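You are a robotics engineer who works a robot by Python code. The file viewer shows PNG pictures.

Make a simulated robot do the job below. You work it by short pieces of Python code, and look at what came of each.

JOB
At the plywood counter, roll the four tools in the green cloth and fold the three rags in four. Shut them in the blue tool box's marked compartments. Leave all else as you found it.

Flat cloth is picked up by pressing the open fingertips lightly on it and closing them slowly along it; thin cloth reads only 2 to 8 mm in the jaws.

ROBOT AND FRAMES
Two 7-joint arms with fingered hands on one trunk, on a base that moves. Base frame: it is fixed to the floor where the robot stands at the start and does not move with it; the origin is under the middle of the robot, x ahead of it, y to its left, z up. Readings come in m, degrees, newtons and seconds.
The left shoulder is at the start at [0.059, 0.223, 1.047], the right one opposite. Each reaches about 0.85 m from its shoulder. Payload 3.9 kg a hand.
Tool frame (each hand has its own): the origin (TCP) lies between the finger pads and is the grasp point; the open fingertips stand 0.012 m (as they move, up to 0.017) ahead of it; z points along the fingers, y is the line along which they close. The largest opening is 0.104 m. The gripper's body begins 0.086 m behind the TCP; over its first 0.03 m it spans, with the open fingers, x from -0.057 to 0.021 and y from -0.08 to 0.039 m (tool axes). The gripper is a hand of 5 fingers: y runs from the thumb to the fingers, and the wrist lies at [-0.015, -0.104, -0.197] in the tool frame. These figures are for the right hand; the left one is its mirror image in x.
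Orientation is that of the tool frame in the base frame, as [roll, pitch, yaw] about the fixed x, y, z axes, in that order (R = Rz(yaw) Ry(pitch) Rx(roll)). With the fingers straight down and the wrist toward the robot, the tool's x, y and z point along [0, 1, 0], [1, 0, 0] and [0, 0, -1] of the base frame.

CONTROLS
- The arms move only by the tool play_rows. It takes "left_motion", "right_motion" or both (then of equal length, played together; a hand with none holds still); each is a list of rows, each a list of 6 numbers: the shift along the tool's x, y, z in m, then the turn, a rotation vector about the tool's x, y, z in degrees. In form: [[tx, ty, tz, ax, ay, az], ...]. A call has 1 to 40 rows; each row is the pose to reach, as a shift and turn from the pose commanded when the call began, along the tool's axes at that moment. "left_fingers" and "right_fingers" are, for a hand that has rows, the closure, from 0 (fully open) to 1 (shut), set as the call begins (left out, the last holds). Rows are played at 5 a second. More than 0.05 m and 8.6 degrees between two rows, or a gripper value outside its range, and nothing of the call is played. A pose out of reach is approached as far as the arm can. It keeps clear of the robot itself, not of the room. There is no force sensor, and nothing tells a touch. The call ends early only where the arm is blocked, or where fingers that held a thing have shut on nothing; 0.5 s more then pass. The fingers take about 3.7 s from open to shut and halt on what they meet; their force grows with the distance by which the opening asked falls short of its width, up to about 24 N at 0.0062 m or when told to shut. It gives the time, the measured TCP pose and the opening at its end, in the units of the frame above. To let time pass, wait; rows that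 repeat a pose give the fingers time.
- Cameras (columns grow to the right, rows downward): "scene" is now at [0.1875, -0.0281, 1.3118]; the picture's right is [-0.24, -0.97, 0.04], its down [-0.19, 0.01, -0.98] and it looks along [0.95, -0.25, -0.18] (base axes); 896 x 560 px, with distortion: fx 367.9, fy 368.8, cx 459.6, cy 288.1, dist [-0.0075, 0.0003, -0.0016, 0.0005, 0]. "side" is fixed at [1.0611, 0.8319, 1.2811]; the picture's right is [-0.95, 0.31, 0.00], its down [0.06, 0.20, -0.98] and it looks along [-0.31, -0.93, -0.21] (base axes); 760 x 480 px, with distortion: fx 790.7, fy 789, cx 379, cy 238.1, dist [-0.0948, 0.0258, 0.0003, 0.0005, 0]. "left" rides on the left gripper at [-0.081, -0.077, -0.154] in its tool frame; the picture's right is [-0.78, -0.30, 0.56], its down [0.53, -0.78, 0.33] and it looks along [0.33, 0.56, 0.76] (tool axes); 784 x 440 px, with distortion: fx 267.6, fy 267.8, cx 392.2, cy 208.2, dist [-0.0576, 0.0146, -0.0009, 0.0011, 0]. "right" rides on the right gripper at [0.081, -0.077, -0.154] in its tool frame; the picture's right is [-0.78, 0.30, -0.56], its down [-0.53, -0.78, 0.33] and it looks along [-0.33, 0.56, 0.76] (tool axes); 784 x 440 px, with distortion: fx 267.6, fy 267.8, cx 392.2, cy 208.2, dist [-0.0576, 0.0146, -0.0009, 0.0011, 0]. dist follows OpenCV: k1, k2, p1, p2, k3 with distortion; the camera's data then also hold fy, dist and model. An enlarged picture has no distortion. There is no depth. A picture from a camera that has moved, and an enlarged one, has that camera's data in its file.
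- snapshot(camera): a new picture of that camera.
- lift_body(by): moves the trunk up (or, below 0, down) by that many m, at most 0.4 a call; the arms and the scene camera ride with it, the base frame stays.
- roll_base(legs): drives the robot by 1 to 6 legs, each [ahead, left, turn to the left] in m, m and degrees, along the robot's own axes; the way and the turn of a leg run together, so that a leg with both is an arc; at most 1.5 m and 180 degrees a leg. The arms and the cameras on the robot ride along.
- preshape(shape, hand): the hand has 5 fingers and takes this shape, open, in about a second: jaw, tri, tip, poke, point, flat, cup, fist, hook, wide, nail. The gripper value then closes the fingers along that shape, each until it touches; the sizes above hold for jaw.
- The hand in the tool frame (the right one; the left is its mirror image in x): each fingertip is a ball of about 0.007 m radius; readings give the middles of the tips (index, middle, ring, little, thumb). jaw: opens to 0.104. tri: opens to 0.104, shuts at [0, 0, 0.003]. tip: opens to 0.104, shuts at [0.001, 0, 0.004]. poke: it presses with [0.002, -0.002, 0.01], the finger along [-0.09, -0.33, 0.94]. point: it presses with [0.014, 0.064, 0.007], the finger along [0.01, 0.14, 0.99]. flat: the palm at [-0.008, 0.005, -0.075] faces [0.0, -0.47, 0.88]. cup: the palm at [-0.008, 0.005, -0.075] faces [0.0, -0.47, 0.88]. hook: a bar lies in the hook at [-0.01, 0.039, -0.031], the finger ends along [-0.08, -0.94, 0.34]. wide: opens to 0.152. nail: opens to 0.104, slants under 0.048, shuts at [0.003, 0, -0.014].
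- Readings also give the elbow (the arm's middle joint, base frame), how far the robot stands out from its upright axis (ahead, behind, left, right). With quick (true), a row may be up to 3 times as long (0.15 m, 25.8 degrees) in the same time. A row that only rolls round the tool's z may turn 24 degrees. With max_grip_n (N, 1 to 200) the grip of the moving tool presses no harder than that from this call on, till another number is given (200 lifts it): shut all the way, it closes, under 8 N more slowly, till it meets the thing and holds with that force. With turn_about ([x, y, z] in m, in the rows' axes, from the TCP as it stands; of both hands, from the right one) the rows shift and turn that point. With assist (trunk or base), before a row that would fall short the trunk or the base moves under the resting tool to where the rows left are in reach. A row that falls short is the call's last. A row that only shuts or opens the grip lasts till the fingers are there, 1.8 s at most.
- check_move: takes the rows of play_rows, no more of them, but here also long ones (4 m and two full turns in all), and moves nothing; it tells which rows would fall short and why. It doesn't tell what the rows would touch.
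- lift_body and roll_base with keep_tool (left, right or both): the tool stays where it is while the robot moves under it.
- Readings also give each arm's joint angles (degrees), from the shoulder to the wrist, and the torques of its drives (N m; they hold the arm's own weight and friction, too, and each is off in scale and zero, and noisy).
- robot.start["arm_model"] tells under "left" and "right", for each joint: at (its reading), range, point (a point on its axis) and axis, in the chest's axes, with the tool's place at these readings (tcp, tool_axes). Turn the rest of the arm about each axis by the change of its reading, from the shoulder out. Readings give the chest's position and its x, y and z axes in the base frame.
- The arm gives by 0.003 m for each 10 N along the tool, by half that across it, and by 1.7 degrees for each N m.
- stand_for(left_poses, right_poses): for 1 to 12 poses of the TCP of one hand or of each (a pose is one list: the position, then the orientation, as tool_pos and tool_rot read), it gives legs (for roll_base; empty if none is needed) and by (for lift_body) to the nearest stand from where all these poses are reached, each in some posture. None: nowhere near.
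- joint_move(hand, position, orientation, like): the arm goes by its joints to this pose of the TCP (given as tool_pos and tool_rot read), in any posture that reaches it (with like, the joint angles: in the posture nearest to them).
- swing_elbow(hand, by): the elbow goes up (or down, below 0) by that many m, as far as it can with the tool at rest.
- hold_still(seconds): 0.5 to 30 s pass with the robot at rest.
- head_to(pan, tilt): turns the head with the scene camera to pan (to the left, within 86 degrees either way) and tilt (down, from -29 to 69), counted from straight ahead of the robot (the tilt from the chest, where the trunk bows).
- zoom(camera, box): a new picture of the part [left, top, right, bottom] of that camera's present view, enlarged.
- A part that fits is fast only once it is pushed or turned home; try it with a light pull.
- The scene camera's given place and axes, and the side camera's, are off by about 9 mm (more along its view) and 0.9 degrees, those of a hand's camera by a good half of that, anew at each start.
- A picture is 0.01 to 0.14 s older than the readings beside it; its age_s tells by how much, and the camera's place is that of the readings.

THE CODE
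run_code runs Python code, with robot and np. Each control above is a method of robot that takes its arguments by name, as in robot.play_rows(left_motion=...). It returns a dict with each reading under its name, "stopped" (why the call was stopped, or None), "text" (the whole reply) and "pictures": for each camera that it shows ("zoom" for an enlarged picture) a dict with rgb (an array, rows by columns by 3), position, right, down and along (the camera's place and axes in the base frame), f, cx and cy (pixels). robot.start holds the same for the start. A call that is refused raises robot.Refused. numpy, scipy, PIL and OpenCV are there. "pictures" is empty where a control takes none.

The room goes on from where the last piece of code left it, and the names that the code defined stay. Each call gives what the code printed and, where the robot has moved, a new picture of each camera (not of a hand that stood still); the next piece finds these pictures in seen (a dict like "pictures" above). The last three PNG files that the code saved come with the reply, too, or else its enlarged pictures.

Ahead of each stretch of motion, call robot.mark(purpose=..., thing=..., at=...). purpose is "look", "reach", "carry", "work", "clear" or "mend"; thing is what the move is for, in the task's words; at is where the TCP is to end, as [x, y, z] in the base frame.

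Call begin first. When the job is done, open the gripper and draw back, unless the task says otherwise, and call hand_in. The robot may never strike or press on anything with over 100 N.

Request:
begin()

```text
The code runs in /workdir/runs/start0.
time: 0.0
left_tool_pos: [0.4954, -0.0398, 1.1096]
left_tool_rot: [-180.0, 0.0, 90.0]
left_finger_gap: 0.1036
left_shape: jaw
left_fingertips: [[-0.0059, 0.0579, 0.0029], [0.0111, 0.0588, 0.0038], [0.0277, 0.0604, -0.0003], [0.0425, 0.057, -0.0193], [0.0001, -0.0585, 0.0026]]
left_joint angles: [131.8, 10.4, -81.6, 86.2, -95.6, 97.0, -104.9]
left_joint torques: [20.38, 2.42, 5.6, -5.17, -0.67, -0.03, 0.09]
left_elbow: [0.334, 0.263, 1.221]
right_tool_pos: [0.3585, -0.4271, 0.9996]
right_tool_rot: [-179.9, -0.1, 90.0]
right_finger_gap: 0.1036
right_shape: jaw
right_fingertips: [[0.0065, 0.0576, 0.0028], [-0.0115, 0.0584, 0.0044], [-0.0282, 0.0588, 0.0004], [-0.0429, 0.0563, -0.0189], [0.0002, -0.0591, 0.0022]]
right_joint angles: [51.7, 123.6, -28.5, 124.7, 109.3, -54.6, 18.5]
right_joint torques: [2.04, 10.13, 4.78, -3.93, -0.18, 0.67, 0.06]
right_elbow: [-0.043, -0.501, 1.188]
trunk travel left (down, up): [-0.172, 0.22]
robot x, y, heading: [-0.002, 0.0018, -0.1]
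stands out: [0.57, 0.42, 0.32, 0.58]
chest position: [0.0205, -0.0021, 1.0531]
chest axes: [[0.985, 0.0003, -0.1723], [0.0, 1.0, 0.002], [0.1723, -0.0019, 0.985]]
head pan, tilt: [-14.3, 0.8]
at 0 s; pictures: scene, right, left, side
```

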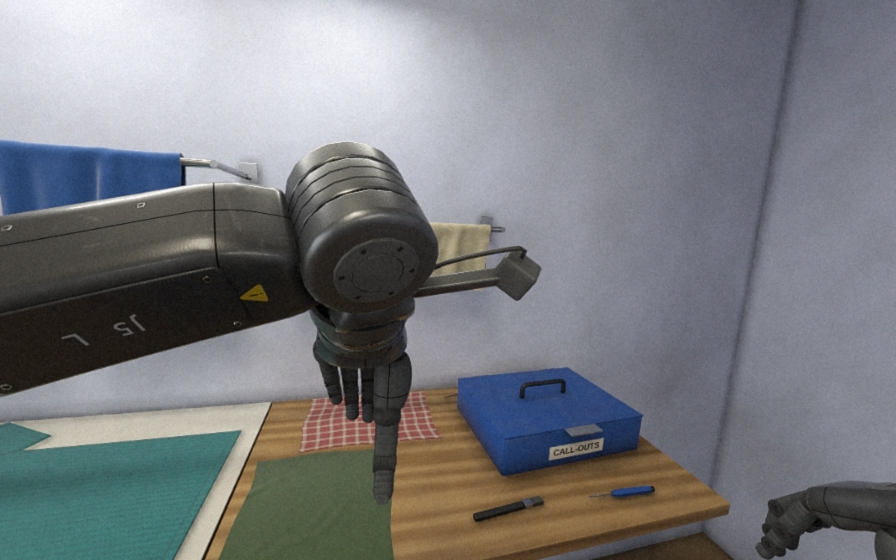

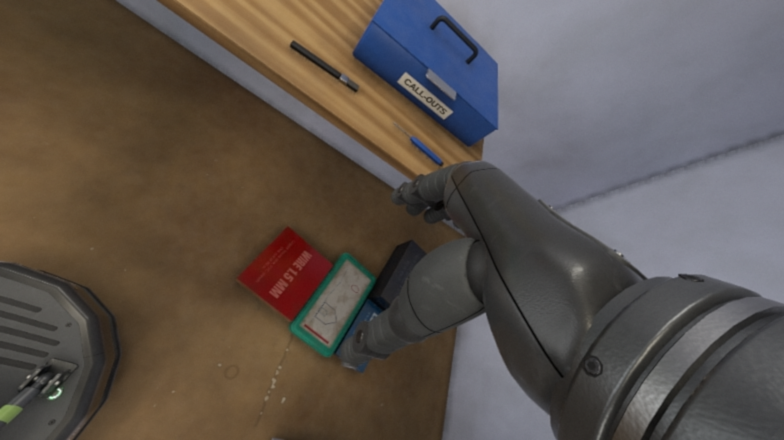

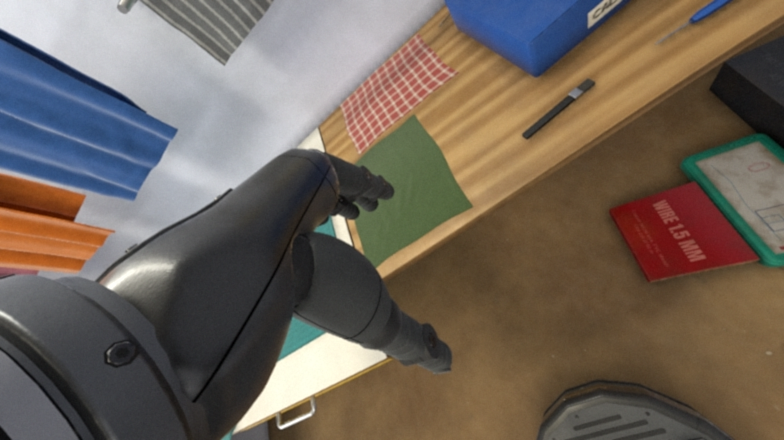

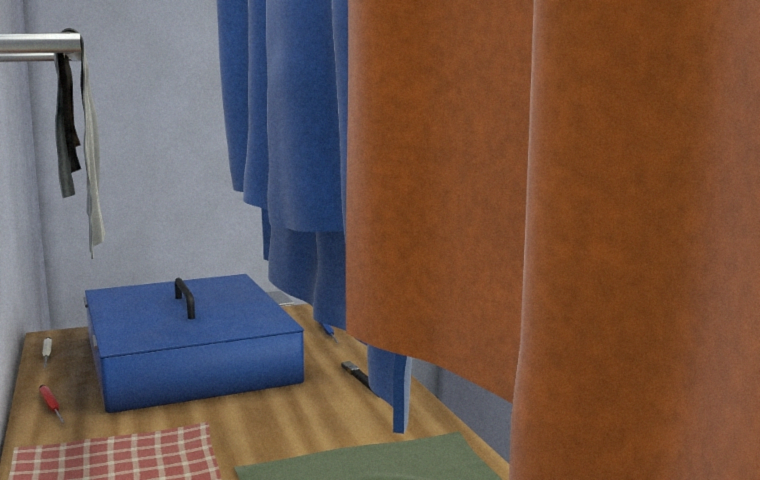

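```python
import os, json
print(os.getcwd(), os.listdir('.'))
print({k:(v if k not in ('pictures','text','arm_model') else '...') for k,v in robot.start.items()})
print(robot.start['arm_model'])
for k,v in robot.start['pictures'].items():
    print(k,{a:(b if a!='rgb' else b.shape) for a,b in v.items()})
r=robot.zoom(camera='side',box=[0,220,420,480])
r=robot.zoom(camera='scene',box=[420,300,780,560])
r=robot.zoom(camera='scene',box=[380,180,580,320])
```

```text
/workdir/runs/start0 ['now.json', '.link', '.new', '.mark', '.shown', 'printed.txt', 'pics']
{'stopped': None, 'text': '...', 'time': 0.0, 'left_tool_pos': [0.4954, -0.0398, 1.1096], 'left_tool_rot': [-180.0, 0.0, 90.0], 'left_finger_gap': 0.1036, 'left_shape': 'jaw', 'left_fingertips': [[-0.0059, 0.0579, 0.0029], [0.0111, 0.0588, 0.0038], [0.0277, 0.0604, -0.0003], [0.0425, 0.057, -0.0193], [0.0001, -0.0585, 0.0026]], 'left_joint angles': [131.8, 10.4, -81.6, 86.2, -95.6, 97.0, -104.9], 'left_joint torques': [20.38, 2.42, 5.6, -5.17, -0.67, -0.03, 0.09], 'left_elbow': [0.334, 0.263, 1.221], 'right_tool_pos': [0.3585, -0.4271, 0.9996], 'right_tool_rot': [-179.9, -0.1, 90.0], 'right_finger_gap': 0.1036, 'right_shape': 'jaw', 'right_fingertips': [[0.0065, 0.0576, 0.0028], [-0.0115, 0.0584, 0.0044], [-0.0282, 0.0588, 0.0004], [-0.0429, 0.0563, -0.0189], [0.0002, -0.0591, 0.0022]], 'right_joint angles': [51.7, 123.6, -28.5, 124.7, 109.3, -54.6, 18.5], 'right_joint torques': [2.04, 10.13, 4.78, -3.93, -0.18, 0.67, 0.06], 'right_elbow': [-0.043, -0.501, 1.188], 'trunk travel left (down, up)': [-0.172, 0.22], 'robot x, y, heading': [-0.002, 0.0018, -0.1], 'stands out': [0.57, 0.42, 0.32, 0.58], 'chest position': [0.0205, -0.0021, 1.0531], 'chest axes': [[0.985, 0.0003, -0.1723], [0.0, 1.0, 0.002], [0.1723, -0.0019, 0.985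]], 'head pan, tilt': [-14.3, 0.8], 'pictures': '...', 'arm_model': '...'}
{'left': {'at': [131.77, 10.41, -81.6, 86.21, -95.55, 97.01, -104.86], 'range': [[-66.0, 170.0], [-23.0, 147.0], [-147.0, 147.0], [2.0, 144.0], [-164.0, 164.0], [-115.0, 115.0], [-172.0, 172.0]], 'point': [[0.0392, 0.1556, 0.0002], [0.0392, 0.2251, 0.0001], [0.1113, 0.243, 0.0645], [0.2801, 0.2652, 0.2194], [0.3028, 0.1774, 0.2585], [0.3201, -0.0197, 0.3146], [0.3603, -0.0199, 0.2771]], 'axis': [[-0.0003, -1.0, 0.0019], [-0.6667, 0.0017, 0.7453], [-0.7331, -0.1818, -0.6553], [0.6792, -0.1453, -0.7195], [-0.084, 0.9584, -0.2728], [0.66, 0.2586, 0.7053], [-0.7307, 0.003, 0.6827]], 'slides': [False, False, False, False, False, False, False], 'tcp': [0.457, -0.0354, 0.1385], 'tool_axes': [[0.0006, 1.0, -0.0038], [0.985, 0.0001, 0.1727], [0.1727, -0.0038, -0.985]]}, 'right': {'at': [51.69, 123.59, -28.53, 124.74, 109.26, -54.61, 18.46], 'range': [[-66.0, 170.0], [-23.0, 147.0], [-147.0, 147.0], [2.0, 144.0], [-164.0, 164.0], [-115.0, 115.0], [-172.0, 172.0]], 'point': [[0.0391, -0.1515, 0.0008], [0.0391, -0.221, 0.0009], [-0.0036, -0.3028, 0.0348], [-0.0862, -0.4989, 0.1226], [0.0085, -0.4907, 0.1496], [0.2042, -0.4377, 0.1843], [0.2443, -0.4378, 0.1467]], 'axis': [[-0.0003, -1.0, 0.0019], [-0.6194, -0.0013, -0.7851], [-0.4347, -0.8322, 0.3443], [-0.2785, 0.4878, 0.8273], [0.9515, 0.2575, 0.1685], [0.2154, -0.9483, 0.2329], [0.7302, -0.0019, -0.6833]], 'slides': [False, False, False, False, False, False, False], 'tcp': [0.341, -0.4231, 0.0079], 'tool_axes': [[0.0009, 1.0, -0.0018], [0.9851, -0.0006, 0.1719], [0.1719, -0.002, -0.9851]]}}
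scene {'position': array([ 0.1875, -0.0281,  1.3118]), 'right': array([-0.2441, -0.9689,  0.0408]), 'down': array([-0.1854,  0.0053, -0.9827]), 'along': array([ 0.9519, -0.2474, -0.1809]), 'f': 367.9, 'cx': 459.6, 'cy': 288.1, 'fy': 368.8, 'dist': array([-0.0075,  0.0003, -0.0016,  0.0005,  0.    ]), 'model': 'radial', 'age_s': 0.05, 'rgb': (560, 896, 3)}
right {'position': array([ 0.2813, -0.3459,  1.1549]), 'right': array([ 0.2958, -0.7774,  0.5551]), 'down': array([-0.7771, -0.5338, -0.3335]), 'along': array([ 0.5555, -0.3328, -0.762 ]), 'f': 267.6, 'cx': 392.2, 'cy': 208.2, 'fy': 267.8, 'dist': array([-0.0576,  0.0146, -0.0009,  0.0011,  0.    ]), 'model': 'radial', 'age_s': 0.049, 'rgb': (440, 784, 3)}
left {'position': array([ 0.4182, -0.1213,  1.2646]), 'right': array([-0.2957, -0.776 , -0.5572]), 'down': array([-0.7767,  0.5349, -0.3327]), 'along': array([ 0.5562,  0.3343, -0.7608]), 'f': 267.6, 'cx': 392.2, 'cy': 208.2, 'fy': 267.8, 'dist': array([-0.0576,  0.0146, -0.0009,  0.0011,  0.    ]), 'model': 'radial', 'age_s': 0.037, 'rgb': (440, 784, 3)}
side {'position': array([1.0611, 0.8319, 1.2811]), 'right': array([-0.9497,  0.313 ,  0.    ]), 'down': array([ 0.0647,  0.1962, -0.9784]), 'along': array([-0.3063, -0.9293, -0.2066]), 'f': 790.7, 'cx': 379.0, 'cy': 238.1, 'fy': 789.0, 'dist': array([-0.0948,  0.0258,  0.0003,  0.0005,  0.    ]), 'model': 'radial', 'age_s': 0.121, 'rgb': (480, 760, 3)}
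at 0 s; pictures: 002_zoom.png, 003_zoom.png, 004_zoom.png
```

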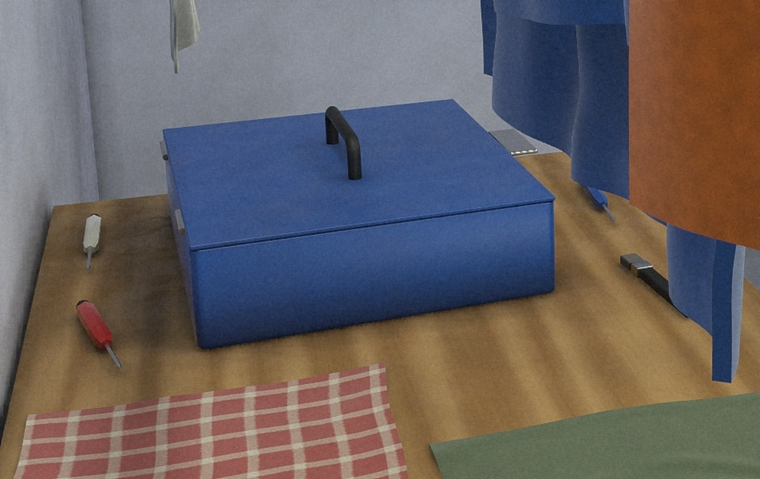

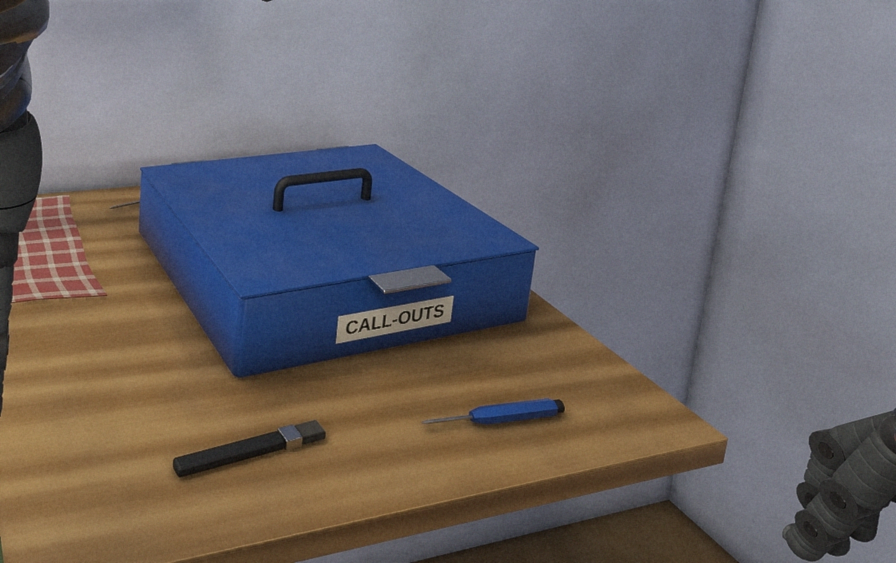

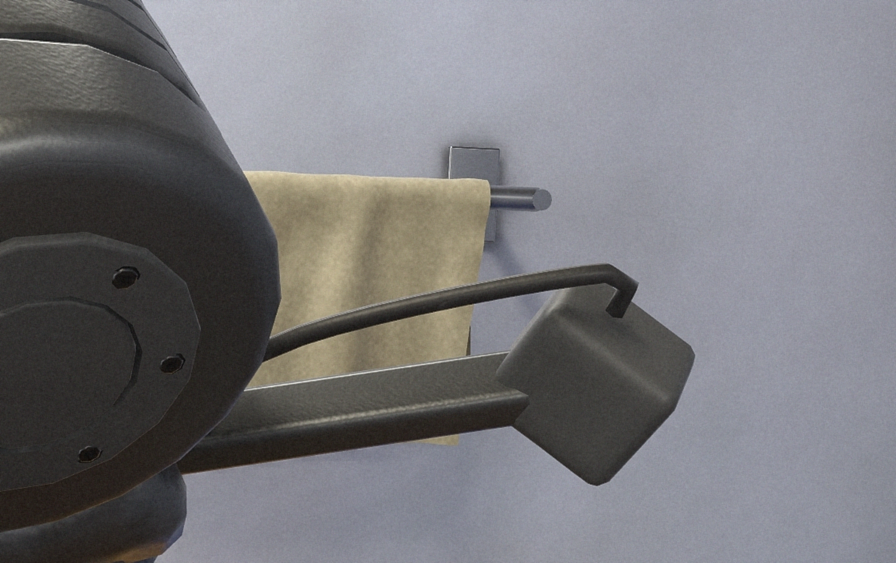

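```python
import cv2
from PIL import Image, ImageDraw
from scipy.spatial.transform import Rotation as Rot
np.set_printoptions(precision=4,suppress=True,linewidth=160)
def ray(p,u,v):
    fx=p['f']; fy=p.get('fy',fx)
    if 'dist' in p and p['dist'] is not None:
        K=np.array([[fx,0,p['cx']],[0,fy,p['cy']],[0,0,1.]])
        x,y=cv2.undistortPointsIter(np.array([[[u,v]]],float),K,np.array(p['dist'],float),None,None,(3,100,1e-9))[0,0]
    else:
        x,y=(u-p['cx'])/fx,(v-p['cy'])/fy
    d=np.array(p['right'])*x+np.array(p['down'])*y+np.array(p['along'])
    return np.array(p['position'],float),d/np.linalg.norm(d)
def onz(p,u,v,z):
    o,d=ray(p,u,v); return o+d*(z-o[2])/d[2]
def onplane(p,u,v,p0,n):
    o,d=ray(p,u,v); n=np.array(n,float); return o+d*np.dot(np.array(p0)-o,n)/np.dot(d,n)
def tri(*obs):
    A=np.zeros((3,3));b=np.zeros(3);rs=[]
    for p,u,v in obs:
        o,d=ray(p,u,v);M=np.eye(3)-np.outer(d,d);A+=M;b+=M@o;rs.append((o,M))
    X=np.linalg.solve(A,b)
    return X,[round(float(np.linalg.norm(M@(X-o))),4) for o,M in rs]
def proj(p,X):
    X=np.atleast_2d(np.array(X,float))-np.array(p['position'])
    c=np.stack([X@np.array(p['right']),X@np.array(p['down']),X@np.array(p['along'])],1)
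    fx=p['f']; fy=p.get('fy',fx)
    K=np.array([[fx,0,p['cx']],[0,fy,p['cy']],[0,0,1.]])
    dist=np.array(p['dist'],float) if p.get('dist') is not None else np.zeros(5)
    return cv2.projectPoints(c,np.zeros(3),np.zeros(3),K,dist)[0][:,0]
def crop(p,box,s=3,name='crop.png',grid=20):
    im=Image.fromarray(p['rgb']).crop(box); im=im.resize((im.width*s,im.height*s),Image.LANCZOS)
    d=ImageDraw.Draw(im)
    if grid:
        for x in range((box[0]//grid+1)*grid,box[2],grid):
            d.line([( (x+.5-box[0])*s,0),((x+.5-box[0])*s,6)],fill=(255,255,0)); d.text(((x-box[0])*s+2,6),str(x),fill=(255,255,0))
        for y in range((box[1]//grid+1)*grid,box[3],grid):
            d.line([(0,(y+.5-box[1])*s),(6,(y+.5-box[1])*s)],fill=(255,255,0)); d.text((8,(y-box[1])*s-4),str(y),fill=(255,255,0))
    im.save(name)
P0=robot.start['pictures']
S,L,Rr,D=P0['scene'],P0['left'],P0['right'],P0['side']
print('brush handle end',tri((S,475,517),(L,525,136),(Rr,292,44)))
print('brush tip',tri((S,541,500),(L,592,82),(Rr,357,89)))
print('box FL bottom',tri((S,505,475),(L,536,77),(Rr,353,54),(D,304,382)))
print('green FR far',tri((L,414,115),(D,235,467)))
print('rag near right',tri((S,438,437),(L,458,73),(D,208,423)))
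```

```text
brush handle end (array([ 0.7102, -0.2114,  0.8088]), [0.003, 0.0079, 0.0066])
brush tip (array([ 0.7239, -0.3438,  0.8106]), [0.0038, 0.0091, 0.0061])
box FL bottom (array([ 0.8091, -0.2997,  0.8068]), [0.0028, 0.0068, 0.0081, 0.0023])
green FR far (array([ 0.953 , -0.0655,  0.805 ]), [0.0006, 0.0006])
rag near right (array([ 0.9705, -0.1995,  0.8047]), [0.007, 0.006, 0.0013])
at 0 s; pictures: none, as the robot has not moved
```

```python
H=0.805
for n,p,u,v in [('counter front right',S,729,505),('counter back left',S,271,402),('counter left front',S,205,559),('counter front',S,600,535),('green far left',S,258,462),('green far right',L,414,115),('green near right',L,472,206),('green near left',L,376,267),('green left',S,219,559),
 ('rag near left',S,300,451),('rag near right',S,438,437),('rag far right',S,421,393),('rag far left',S,313,399),('box FR',S,636,451),('box FL',S,505,475),('box BL',D,108,413),('blue sd tip',S,590,497),('blue sd end',S,654,488),
 ('red sd end',D,43,387),('red sd tip',D,62,421),('white end',D,49,340),('white tip',D,46,363),('counter back right',D,25,333),('counter left front',L,383,276),('wall base',S,444,390)]:
    print(n,onz(p,u,v,H))
print('lid FL',tri((S,504,440),(D,303,330)))
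print('lid BL',tri((S,458,378),(D,102,357)))
print('lid BR',tri((S,567,368),(D,86,291)))
print('lid FR',tri((S,642,414),(D,247,274)))
print('beige corner',tri((S,490,225),(D,80,34)))
r=robot.zoom(camera='left',box=[60,0,340,150])
r=robot.zoom(camera='side',box=[0,0,300,280])
r=robot.zoom(camera='scene',box=[0,100,300,300])
```

```text
counter front right [ 0.644  -0.6895  0.805 ]
counter back left [1.2066 0.2249 0.805 ]
counter left front [0.7181 0.2061 0.805 ]
counter front [ 0.6362 -0.4048  0.805 ]
green far left [0.9423 0.1908 0.805 ]
green far right [ 0.9538 -0.0657  0.805 ]
green near right [ 0.6537 -0.0728  0.805 ]
green near left [0.6497 0.1655 0.805 ]
green left [0.7141 0.1863 0.805 ]
rag near left [0.9659 0.1134 0.805 ]
rag near right [ 0.9644 -0.1921  0.805 ]
rag far right [ 1.1946 -0.1849  0.805 ]
rag far left [1.2066 0.1172 0.805 ]
box FR [ 0.8251 -0.6311  0.805 ]
box FL [ 0.8077 -0.3014  0.805 ]
box BL [ 1.1047 -0.2768  0.805 ]
blue sd tip [ 0.7173 -0.4392  0.805 ]
blue sd end [ 0.7128 -0.581   0.805 ]
red sd end [ 1.2036 -0.4063  0.805 ]
red sd tip [ 1.1673 -0.267   0.805 ]
white end [ 1.2116 -0.6403  0.805 ]
white tip [ 1.2074 -0.5164  0.805 ]
counter back right [ 1.259 -0.696  0.805]
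counter left front [0.6234 0.1553 0.805 ]
wall base [ 1.2028 -0.2563  0.805 ]
lid FL (array([ 0.809 , -0.2954,  0.8899]), [0.0053, 0.0053])
lid BL (array([ 1.1051, -0.2732,  0.889 ]), [0.0027, 0.0027])
lid BR (array([ 1.1366, -0.6265,  0.8881]), [0.0077, 0.0077])
lid FR (array([ 0.8399, -0.6467,  0.8941]), [0.0052, 0.0052])
beige corner (array([ 1.1066, -0.3404,  1.3194]), [0.0167, 0.0167])
at 0 s; pictures: 005_zoom.png, 006_zoom.png, 007_zoom.png
```

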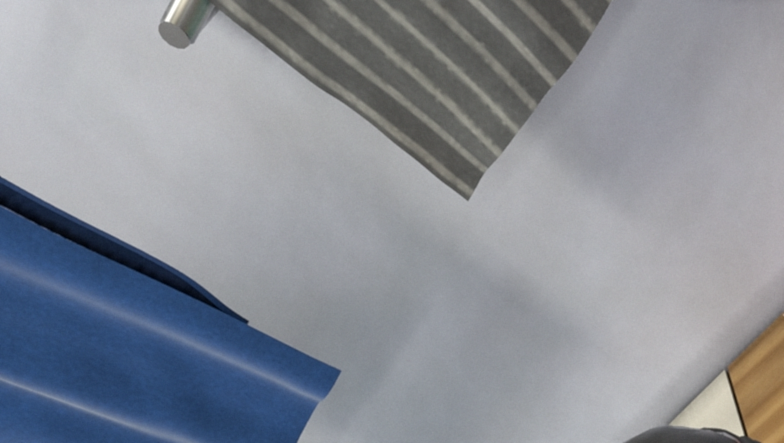

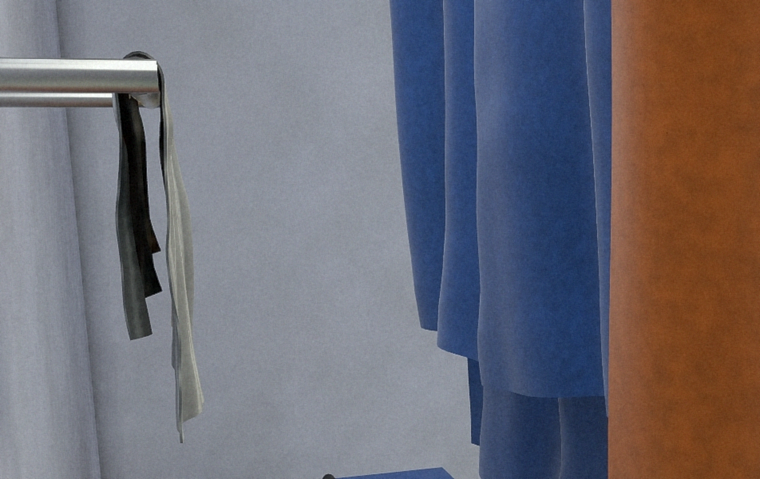

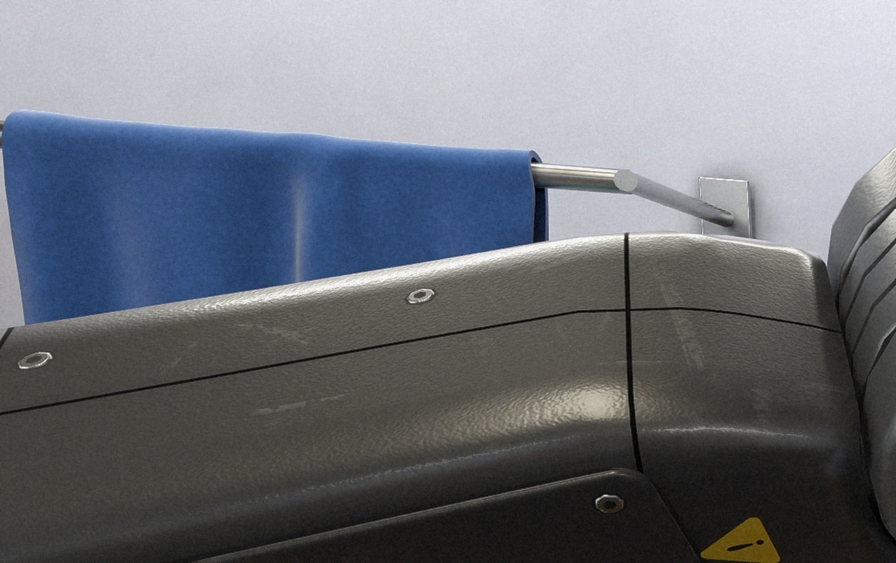

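```python
for n,p,u,v in [('red1',Rr,238,279),('red2',Rr,288,227),('red3',Rr,332,262),('red4',Rr,290,322),('green',Rr,330,356),('blue',Rr,362,372),('base',Rr,118,340),('base',Rr,85,290),('baseL',L,605,381),('baseL',L,545,415),('baseL',L,700,415)]:
    print(n,onz(p,u,v,0.03),onz(p,u,v,0.2))
print(tri((Rr,238,279),(L,650,281)),tri((Rr,288,227),(L,611,208)))
robot.mark(purpose='look',thing='plywood counter',at=[0.4954,-0.0398,1.1096])
r=robot.head_to(pan=-10,tilt=42)
print(r['text'])
```

```text
red1 [ 0.4434 -0.3634  0.03  ] [ 0.4189 -0.3608  0.2   ]
red2 [ 0.7114 -0.4186  0.03  ] [ 0.6464 -0.4076  0.2   ]
red3 [ 0.6716 -0.6577  0.03  ] [ 0.6126 -0.6105  0.2   ]
red4 [ 0.3846 -0.6075  0.03  ] [ 0.369 -0.568  0.2  ]
green [ 0.3299 -0.8126  0.03  ] [ 0.3226 -0.7421  0.2   ]
blue [ 0.3191 -0.9728  0.03  ] [ 0.3134 -0.8781  0.2   ]
base [ 0.1553 -0.1754  0.03  ] [ 0.1743 -0.2011  0.2   ]
base [ 0.2386 -0.0246  0.03  ] [ 0.2451 -0.0732  0.2   ]
baseL [ 0.234  -0.0781  0.03  ] [ 0.2594 -0.084   0.2   ]
baseL [0.1936 0.1546 0.03  ] [0.2246 0.1166 0.2   ]
baseL [ 0.101  -0.2441  0.03  ] [ 0.1447 -0.2272  0.2   ]
(array([ 0.4439, -0.3663,  0.0665]), [0.0066, 0.0066]) (array([ 0.7028, -0.4219,  0.0812]), [0.0121, 0.0121])
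time: 1.5
left_tool_pos: [0.4954, -0.0398, 1.1097]
left_tool_rot: [-179.9, -0.1, 90.0]
left_finger_gap: 0.1036
left_shape: jaw
left_fingertips: [[-0.0059, 0.0579, 0.0029], [0.0111, 0.0588, 0.0038], [0.0277, 0.0604, -0.0003], [0.0425, 0.057, -0.0193], [0.0001, -0.0585, 0.0026]]
left_joint angles: [131.8, 10.4, -81.6, 86.1, -95.5, 97.0, -104.9]
left_joint torques: [20.32, 2.76, 5.53, -5.37, -0.76, -0.08, 0.03]
left_elbow: [0.334, 0.263, 1.222]
right_tool_pos: [0.3584, -0.4269, 0.9993]
right_tool_rot: [-179.9, -0.2, 90.0]
right_finger_gap: 0.1036
right_shape: jaw
right_fingertips: [[0.0065, 0.0576, 0.0028], [-0.0115, 0.0584, 0.0044], [-0.0282, 0.0588, 0.0004], [-0.0429, 0.0563, -0.0189], [0.0002, -0.0591, 0.0022]]
right_joint angles: [51.7, 123.6, -28.6, 124.7, 109.3, -54.6, 18.5]
right_joint torques: [2.2, 10.16, 4.72, -4.01, -0.19, 0.67, 0.09]
right_elbow: [-0.043, -0.501, 1.188]
trunk travel left (down, up): [-0.172, 0.22]
robot x, y, heading: [-0.002, 0.0018, -0.1]
stands out: [0.57, 0.42, 0.32, 0.58]
chest position: [0.0205, -0.0021, 1.0531]
chest axes: [[0.985, 0.0003, -0.1723], [0.0, 1.0, 0.002], [0.1723, -0.0019, 0.985]]
head pan, tilt: [-10.0, 42.0]
at 1 s; pictures: scene, side
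```

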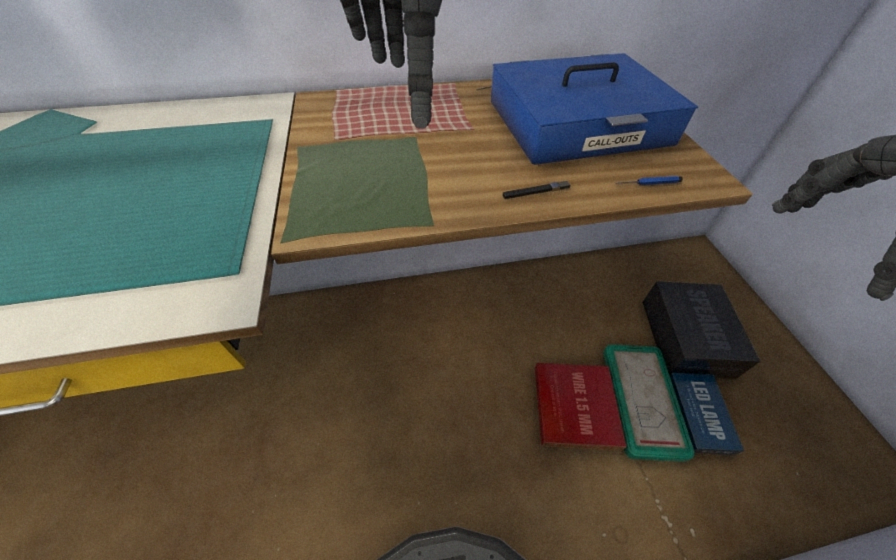

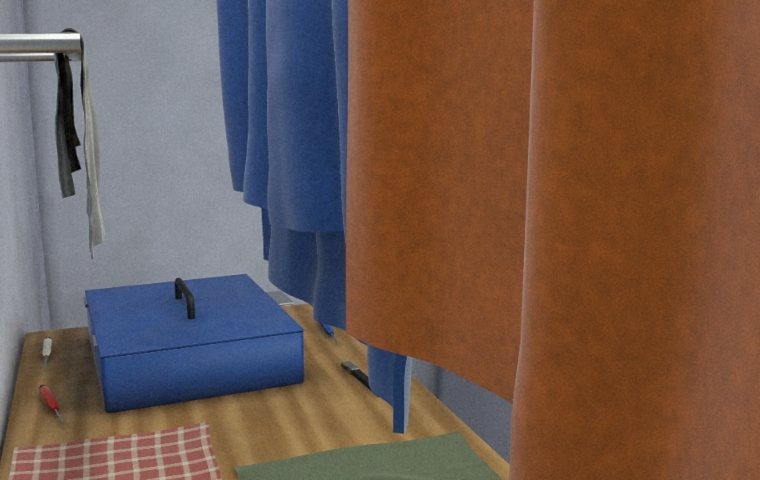

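```python
S1=r['pictures']['scene']; print({a:b for a,b in S1.items() if a!='rgb'})
for n,u,v,z in [('white front right',258,327,H),('white back right',294,93,H),('counter FL',274,257,H),('counter FR',751,196,H),('green NL',281,242,H),('green NR',434,225,H),('green FR',415,138,H),('green FL',298,146,H),('rag NL',334,138,H),('rag NR',470,129,H),('rag FR',454,84,H),('rag FL',336,89,H),
  ('red1',541,443,0.07),('red2',536,364,0.07),('red3',611,365,0.07),('base front',455,528,0.2),('wall floor',500,264,0),('corner floor',705,236,0),('right wall floor',880,440,0),('yellow',243,368,0.65),
  ('brush0',503,195,H+.005),('brush1',570,184,H+.005),('blue0',615,183,H+.005),('blue1',682,179,H+.005)]:
    print(n,onz(S1,u,v,z))
print('white corner',tri((S1,258,327),(L,388,356)))
dn=[180,0,90]
for name,lp,rp in [('white sd',None,[[1.2,-0.6,0.81]+dn]),('red sd',None,[[1.19,-0.37,0.81]+dn]),('green',[[0.66,0.15,0.81]+dn,[0.95,0.15,0.81]+dn],[[0.66,-0.05,0.81]+dn,[0.95,-0.05,0.81]+dn]),('rag',[[0.97,0.1,0.81]+dn,[1.19,0.1,0.81]+dn],[[0.97,-0.18,0.81]+dn,[1.19,-0.18,0.81]+dn])]:
    kw={}
    if lp: kw['left_poses']=lp
    if rp: kw['right_poses']=rp
    try:
        q=robot.stand_for(**kw); print(name,q['text'][:500])
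    except Exception as e: print(name,e)
```

```text
Traceback (most recent call last):
  File "code5", line 2, in <module>
    S1=r['pictures']['scene']; print({a:b for a,b in S1.items() if a!='rgb'})
       ~~~~~~~~~~~~~^^^^^^^^^
KeyError: 'scene'
at 1 s; pictures: none, as the robot has not moved
```

```python
S1=seen['scene']; print({a:b for a,b in S1.items() if a!='rgb'})
for n,u,v,z in [('white front right',258,327,H),('white back right',294,93,H),('counter FL',274,257,H),('counter FR',751,196,H),('green NL',281,242,H),('green NR',434,225,H),('green FR',415,138,H),('green FL',298,146,H),('rag NL',334,138,H),('rag NR',470,129,H),('rag FR',454,84,H),('rag FL',336,89,H),
  ('red1',541,443,0.07),('red2',536,364,0.07),('red3',611,365,0.07),('base front',455,528,0.2),('wall floor',500,264,0),('corner floor',705,236,0),('right wall floor',880,440,0),('yellow',243,368,0.65),
  ('brush0',503,195,H+.005),('brush1',570,184,H+.005),('blue0',615,183,H+.005),('blue1',682,179,H+.005)]:
    print(n,onz(S1,u,v,z))
print('white corner',tri((S1,258,327),(L,388,356)))
dn=[180,0,90]
for name,lp,rp in [('white sd',None,[[1.2,-0.6,0.81]+dn]),('red sd',None,[[1.19,-0.37,0.81]+dn]),('green',[[0.66,0.15,0.81]+dn,[0.95,0.15,0.81]+dn],[[0.66,-0.05,0.81]+dn,[0.95,-0.05,0.81]+dn]),('rag',[[0.97,0.1,0.81]+dn,[1.19,0.1,0.81]+dn],[[0.97,-0.18,0.81]+dn,[1.19,-0.18,0.81]+dn])]:
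    kw={}
    if lp: kw['left_poses']=lp
    if rp: kw['right_poses']=rp
    try:
        q=robot.stand_for(**kw); print(name,q['text'][:500])
    except Exception as e: print(name,e)
```

```text
{'position': array([ 0.1667, -0.0186,  1.2405]), 'right': array([-0.1718, -0.9847,  0.0281]), 'down': array([-0.7774,  0.118 , -0.6179]), 'along': array([ 0.6051, -0.128 , -0.7858]), 'f': 367.9, 'cx': 459.6, 'cy': 288.1, 'fy': 368.8, 'dist': array([-0.0075,  0.0003, -0.0016,  0.0005,  0.    ]), 'model': 'radial', 'age_s': 0.027}
white front right [0.4766 0.1954 0.805 ]
white back right [1.1778 0.2161 0.805 ]
counter FL [0.6076 0.191  0.805 ]
counter FR [ 0.6403 -0.6903  0.805 ]
green NL [0.6404 0.1842 0.805 ]
green NR [ 0.6456 -0.0695  0.805 ]
green FR [ 0.9296 -0.0644  0.805 ]
green FL [0.9291 0.1836 0.805 ]
rag NL [0.9516 0.11   0.805 ]
rag NR [ 0.9521 -0.1921  0.805 ]
rag FR [ 1.1837 -0.1932  0.805 ]
rag FL [1.1884 0.1133 0.805 ]
red1 [ 0.436  -0.3524  0.07  ]
red2 [ 0.6945 -0.4164  0.07  ]
red3 [ 0.6481 -0.6782  0.07  ]
base front [ 0.2527 -0.052   0.2   ]
wall floor [ 1.2312 -0.426   0.    ]
corner floor [ 1.2609 -1.483   0.    ]
right wall floor [ 0.2662 -1.5081  0.    ]
yellow [0.5051 0.2839 0.65  ]
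brush0 [ 0.7032 -0.2067  0.81  ]
brush1 [ 0.7183 -0.3446  0.81  ]
blue0 [ 0.7094 -0.4345  0.81  ]
blue1 [ 0.7036 -0.5761  0.81  ]
white corner (array([0.4794, 0.1976, 0.8016]), [0.0005, 0.0005])
white sd legs: [[0.6, -0.075, 0.0], [0.0, 0.0, 15.0]]
by: 0.1
red sd legs: [[0.525, -0.075, 0.0]]
by: 0.0
green legs: [[0.45, 0.0, 0.0]]
by: 0.2
rag legs: [[0.525, -0.075, 0.0]]
by: 0.0
at 1 s; pictures: scene, side
```

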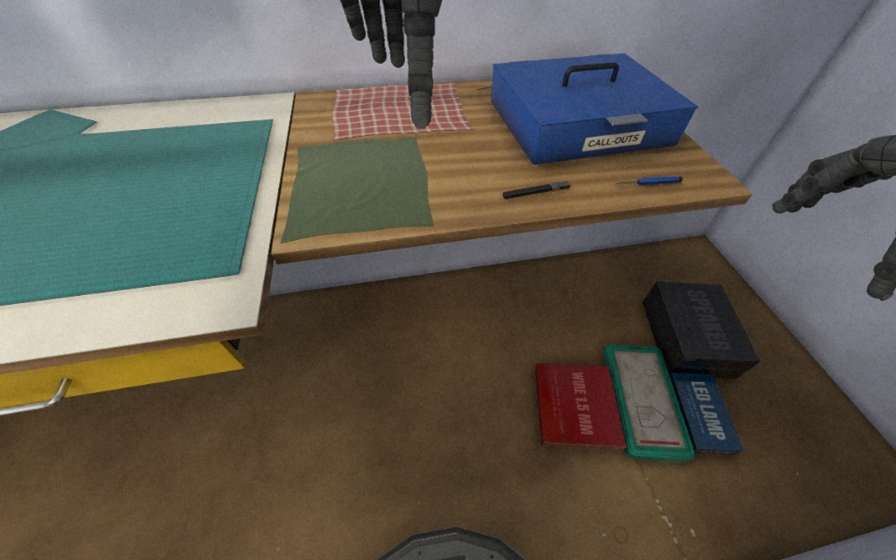

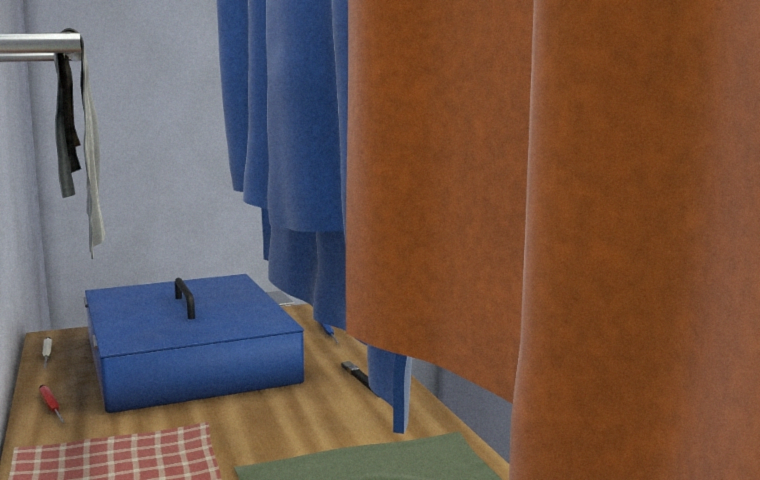

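```python
from scipy.optimize import least_squares
AM=robot.start['arm_model']
def Rm(rpy): return Rot.from_euler('xyz',rpy,degrees=True).as_matrix()
def rpy(R): return Rot.from_matrix(R).as_euler('xyz',degrees=True)
def rv(axis,deg): return Rot.from_rotvec(np.array(axis,float)/np.linalg.norm(axis)*np.radians(deg)).as_matrix()
def fk_chest(h,q):
    m=AM[h]; R=np.eye(3); t=np.zeros(3); pts=[]
    for i in range(7):
        p=np.array(m['point'][i]); pts.append(R@p+t)
        Ri=rv(m['axis'][i],q[i]-m['at'][i])
        t=t+R@(p-Ri@p); R=R@Ri
    return R@np.array(m['tcp'])+t, R@np.array(m['tool_axes']).T, np.array(pts)
def chest_of(r): return np.array(r['chest position']),np.array(r['chest axes']).T
def fk(h,q,ch):
    p,R,pts=fk_chest(h,q); return ch[1]@p+ch[0],ch[1]@R,pts@ch[1].T+ch[0]
ch0=chest_of(robot.start)
for h in ('left','right'):
    p,R,pts=fk(h,robot.start[h+'_joint angles'],ch0); print(h,p,rpy(R)); print(pts)
    print(np.linalg.norm(pts[3]-pts[1]),np.linalg.norm(pts[5]-pts[3]), R.T@(pts[5]-p),R.T@(pts[6]-p), R.T@ch0[1]@np.array(AM[h]['axis'][6]))
def ik(h,pos,R,ch,q0=None,tries=8,seed=0):
    lo,hi=np.array(AM[h]['range']).T; rng=np.random.default_rng(seed); best=None
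    for k in range(tries):
        qs=np.clip(np.array(q0 if q0 is not None else AM[h]['at'],float),lo+1,hi-1) if k==0 else lo+(hi-lo)*rng.uniform(.15,.85,7)
        def f(q):
            p,Rq,_=fk(h,q,ch); return np.r_[(p-pos)*10,Rot.from_matrix(R.T@Rq).as_rotvec(),(q-qs)*2e-5]
        s=least_squares(f,qs,bounds=(lo,hi),max_nfev=60)
        e=np.linalg.norm(s.fun[:6])
        if best is None or e<best[0]: best=(e,s.x)
        if e<0.004: break
    return best
r=robot.zoom(camera='right',box=[0,240,200,440])
r=robot.zoom(camera='scene',box=[480,150,720,230])
print(r['pictures'].keys())
```

```text
left [ 0.4946 -0.0377  1.111 ] [179.8983   0.0839  89.9783]
[[ 0.0591  0.1535  1.0469]
 [ 0.0591  0.223   1.0469]
 [ 0.1412  0.2408  1.098 ]
 [ 0.3341  0.2627  1.2216]
 [ 0.3632  0.1748  1.2561]
 [ 0.3899 -0.0224  1.308 ]
 [ 0.4231 -0.0225  1.2641]]
0.3282141018387088 0.30303083330197744 [ 0.015  -0.1044 -0.1971] [ 0.0149 -0.0713 -0.1533] [ 0.0001 -0.6007 -0.7994]
right [ 0.3579 -0.4252  1.0017] [179.97    -0.0519  89.9067]
[[ 0.0592 -0.1536  1.0468]
 [ 0.0592 -0.2231  1.0468]
 [ 0.0229 -0.305   1.0874]
 [-0.0433 -0.5012  1.1877]
 [ 0.0546 -0.4931  1.1981]
 [ 0.2534 -0.4402  1.1989]
 [ 0.2864 -0.4402  1.155 ]]
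0.32822134609888565 0.30311008468342654 [-0.015  -0.1044 -0.1972] [-0.015  -0.0714 -0.1533] [-0.0002  0.6011  0.7991]
dict_keys(['zoom'])
at 1 s; pictures: 015_zoom.png, 016_zoom.png
```

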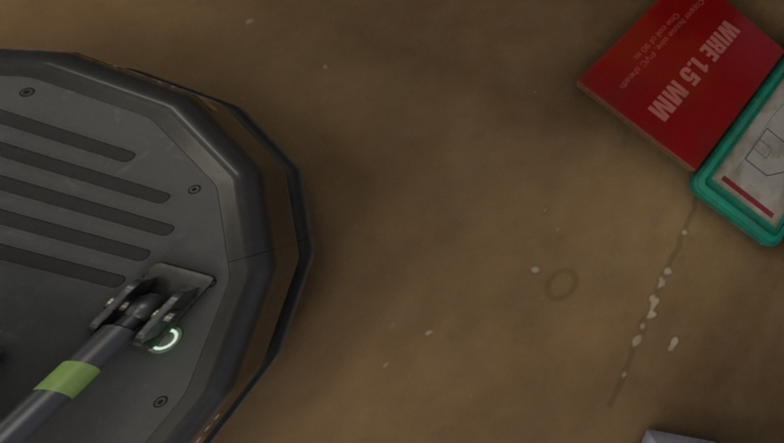

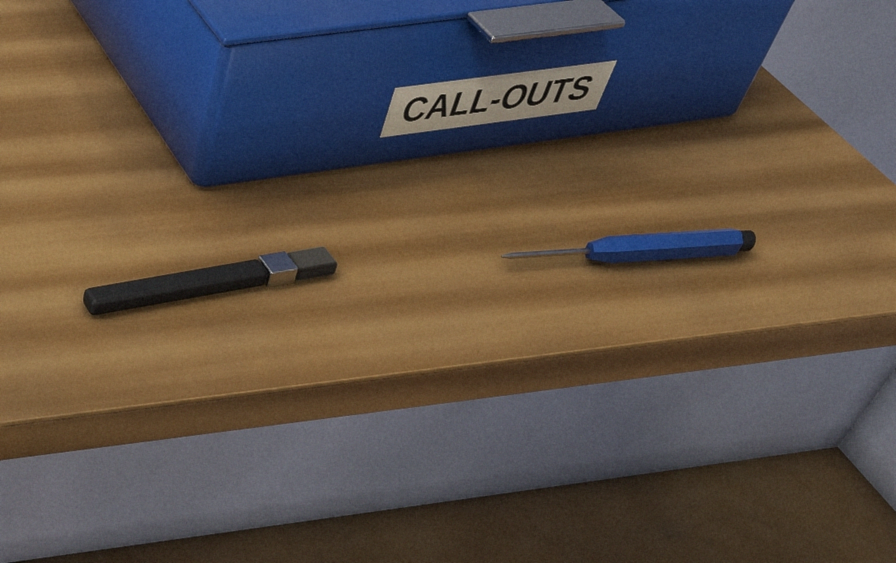

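```python
R0=Rm([180,0,90])
def ori(tilt=0,yaw=0,side=0):
    # tilt>0: wrist goes forward (fingers point back); yaw about z; side: lean about the hand's forward axis
    return rv([0,0,1],yaw)@rv([0,1,0],tilt)@rv([1,0,0],side)@R0
def chest(bx,by,hd,z,pitch,x0=0.02):
    Rz=rv([0,0,1],hd); return np.array([bx,by,0])+Rz@np.array([x0,0,z]),Rz@rv([0,1,0],pitch)
import time
t=time.time()
for z,pit in ((1.053,10),(1.25,0)):
  for dx in (0.25,0.4,0.55):
    ch=chest(0,0,0,z,pit)
    for h,y in (('right',0.1),('right',-0.1)):
        out=[];q=None
        for th in (-25,0,30,55,75):
            e,q=ik(h,np.array([dx,y,0.83]),ori(th),ch,q0=q,tries=2); out.append(round(e,2))
        print(z,dx,h,y,out,np.round(q))
print(time.time()-t)
```

```text
1.053 0.25 right 0.1 [np.float64(0.0), np.float64(0.0), np.float64(0.0), np.float64(0.0), np.float64(0.0)] [ 83.   2. -83.  90. 111. -98.  91.]
1.053 0.25 right -0.1 [np.float64(0.42), np.float64(0.4), np.float64(0.03), np.float64(0.0), np.float64(0.0)] [ 127.   23. -136.  114.  143.  -67.   54.]
1.053 0.4 right 0.1 [np.float64(0.0), np.float64(0.0), np.float64(0.0), np.float64(0.0), np.float64(0.0)] [  90.   -9.  -85.   47.  111. -109.   60.]
1.053 0.4 right -0.1 [np.float64(0.14), np.float64(0.0), np.float64(0.0), np.float64(0.0), np.float64(0.0)] [  93.   25.  -91.   76.  116. -108.   56.]
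1.053 0.55 right 0.1 [np.float64(0.0), np.float64(0.0), np.float64(0.0), np.float64(0.15), np.float64(0.42)] [  97.  -20.  -83.    7.  101. -100.   36.]
1.053 0.55 right -0.1 [np.float64(0.0), np.float64(0.0), np.float64(0.0), np.float64(0.0), np.float64(0.17)] [  96.   -5.  -85.    7.   93. -115.   16.]
1.25 0.25 right 0.1 [np.float64(0.0), np.float64(0.0), np.float64(0.0), np.float64(0.0), np.float64(0.0)] [  64.   -3. -106.   70.  107.  -79.   69.]
1.25 0.25 right -0.1 [np.float64(0.0), np.float64(0.0), np.float64(0.0), np.float64(0.0), np.float64(0.0)] [  28.   24.  -54.   95.   68. -115.   58.]
1.25 0.4 right 0.1 [np.float64(0.0), np.float64(0.0), np.float64(0.0), np.float64(0.0), np.float64(0.07)] [ 62. -23. -90.  11.  96. -95.  35.]
1.25 0.4 right -0.1 [np.float64(0.0), np.float64(0.0), np.float64(0.0), np.float64(0.0), np.float64(0.0)] [  46.   10.  -52.   53.   61. -115.   35.]
1.25 0.55 right 0.1 [np.float64(0.0), np.float64(0.0), np.float64(0.0), np.float64(0.29), np.float64(0.58)] [ 66. -21. -50.   7.  55. -78.  31.]
1.25 0.55 right -0.1 [np.float64(0.0), np.float64(0.0), np.float64(0.0), np.float64(0.04), np.float64(0.35)] [ 67.  -5. -59.   7.  61. -90.  14.]
4.044522285461426
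at 1 s; pictures: none, as the robot has not moved
```

```python
from scipy.spatial.transform import Slerp
from scipy.interpolate import PchipInterpolator
ST={}; CMD={}; LOG=[]
def upd(r,sync=()):
    for k,v in r.items():
        if k not in('pictures','text'): ST[k]=v
    for h in sync: CMD[h]=meas(h)
    return r
def meas(h): return np.array(ST[h+'_tool_pos'],float),Rm(ST[h+'_tool_rot'])
BOTH=('left','right')
def show(hs=BOTH,tips=False):
    s='t=%.1f stopped=%s base=%s chest=%s'%(ST['time'],ST['stopped'],ST['robot x, y, heading'],ST['chest position'])
    for h in hs:
        p,R=meas(h); e=p-CMD[h][0]; a=np.degrees(Rot.from_matrix(CMD[h][1].T@R).magnitude())
        s+='\n %s pos=%s rot=%s gap=%s err=%s %.1fdeg q=%s elbow=%s'%(h,ST[h+'_tool_pos'],ST[h+'_tool_rot'],ST[h+'_finger_gap'],np.round(e*1000,1),a,ST[h+'_joint angles'],ST[h+'_elbow'])
        if tips: s+='\n   tips='+str(np.round(np.array(ST[h+'_fingertips'])@R.T+p,4).tolist())+' tq='+str(ST[h+'_joint torques'])
    print(s)
def dense(start,wps,n=400,smooth=True):
    P=np.array([start[0]]+[np.array(w[0],float) for w in wps]); Rs=[start[1]]
    for w in wps: Rs.append(w[1] if w[1] is not None else Rs[-1])
    RR=Rot.from_matrix(np.array(Rs))
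    seg=np.maximum(np.maximum(np.linalg.norm(np.diff(P,axis=0),axis=1),np.degrees((RR[:-1].inv()*RR[1:]).magnitude())*0.005),1e-4)
    s=np.r_[0,np.cumsum(seg)]; u=np.linspace(0,s[-1],n)
    Pd=PchipInterpolator(s,P)(u) if smooth and len(P)>2 else np.stack([np.interp(u,s,P[:,i]) for i in range(3)],1)
    return Pd,Slerp(s,RR)(u)
def plan(paths,v=0.04,w=7.5,vend=None,vstart=None,smooth=True,nmin=1):
    # paths: {hand:[(pos,R),...]} -> {hand:[(pos,R) per row]}, both hands on one clock, eased at the ends
    Dn={h:dense(CMD[h],wp,smooth=smooth) for h,wp in paths.items()}
    ds=np.max([np.linalg.norm(np.diff(P,axis=0),axis=1) for P,R in Dn.values()],0)
    da=np.max([np.degrees((R[:-1].inv()*R[1:]).magnitude()) for P,R in Dn.values()],0)
    s=np.r_[0,np.cumsum(ds)]; sm=(s[1:]+s[:-1])/2
    ve=vend or min(v,0.012); vs=vstart or min(v,0.02)
    vv=np.minimum(v,np.minimum(np.sqrt(vs**2+2*0.012*sm),np.sqrt(ve**2+2*0.008*(s[-1]-sm))))
    T=np.r_[0,np.cumsum(np.maximum(np.maximum(ds/vv,da/w),1e-9))]
    n=max(nmin,int(np.ceil(T[-1]))); idx=np.interp(np.linspace(0,T[-1],n+1)[1:],T,np.arange(len(T)))
    out={}
    for h,(P,R) in Dn.items():
        Rs=Slerp(np.arange(len(P)),R)(np.clip(idx,0,len(P)-1)).as_matrix()
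        out[h]=[(np.array([np.interp(i,np.arange(len(P)),P[:,k]) for k in range(3)]),Rs[j]) for j,i in enumerate(idx)]
    return out
def torows(h,poses):
    p0,Rc=CMD[h]
    return [[float(x) for x in np.r_[Rc.T@(p-p0),np.degrees(Rot.from_matrix(Rc.T@R).as_rotvec())]] for p,R in poses]
def play(pl,fingers=None,**kw):
    n=len(next(iter(pl.values()))); r=None
    for a in range(0,n,40):
        args=dict(kw)
        for h,poses in pl.items():
            args[h+'_motion']=torows(h,poses[a:a+40])
            if fingers and h in fingers and a==0: args[h+'_fingers']=float(fingers[h])
        r=upd(robot.play_rows(**args)); LOG.append(r['text'])
        head=r['text'].split('time:')[0].strip()
        if head: print('NOTE:',head[:600])
        for h,poses in pl.items(): CMD[h]=poses[a:a+40][-1]
        if r['stopped']:
            print('STOPPED',r['stopped'])
            for h in pl: CMD[h]=meas(h)
            raise RuntimeError('stopped: '+str(r['stopped']))
    return r
def go(left=None,right=None,lf=None,rf=None,kw={},**pk):
    paths={h:w for h,w in (('left',left),('right',right)) if w is not None}
    f={h:x for h,x in (('left',lf),('right',rf)) if x is not None}
    return play(plan(paths,**pk),f,**kw)
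def chk(left=None,right=None,**pk):
    paths={h:w for h,w in (('left',left),('right',right)) if w is not None}
    pl=plan(paths,**pk); n=len(next(iter(pl.values())))
    ii=np.unique(np.linspace(0,n-1,min(n,40)).round().astype(int))
    r=robot.check_move(**{h+'_motion':torows(h,[pl[h][i] for i in ii]) for h in pl})
    print('check',n,'rows:',r['text'][:700]); return r
robot.mark(purpose='reach',thing='the four tools',at=[0.36,0.26,1.02])
upd(robot.lift_body(by=0.18),BOTH); show(); print(ST['chest axes'],ST['trunk travel left (down, up)'],ST['stands out'])
chk(left=[([0.36,0.26,1.02],ori(0,-30))])
```

```text
t=4.3 stopped=None base=[-0.002, 0.0018, -0.1] chest=[-0.0273, -0.0028, 1.2383]
 left pos=[0.4953, -0.0404, 1.2888] rot=[-179.8, -0.2, 90.0] gap=0.1036 err=[0. 0. 0.] 0.0deg q=[120.0, 8.5, -84.7, 77.8, -97.9, 92.7, -111.2] elbow=[0.295, 0.252, 1.402]
 right pos=[0.3588, -0.4275, 1.1791] rot=[-179.8, -0.3, 90.0] gap=0.1036 err=[0. 0. 0.] 0.0deg q=[39.5, 105.4, -20.1, 119.2, 95.7, -67.3, 25.1] elbow=[-0.024, -0.541, 1.313]
[[1.0, 0.0, -0.0072], [0.0, 1.0, 0.0022], [0.0072, -0.0022, 1.0]] [-0.352, 0.04] [0.57, 0.33, 0.31, 0.62]
check 13 rows: every row is in reach
left fingertips at the last pose, as now bent (base frame): [[0.407, 0.226, 1.017], [0.417, 0.241, 1.016], [0.426, 0.255, 1.02], [0.431, 0.269, 1.039], [0.309, 0.29, 1.018]]
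at 4 s; pictures: scene, right, left, side
```

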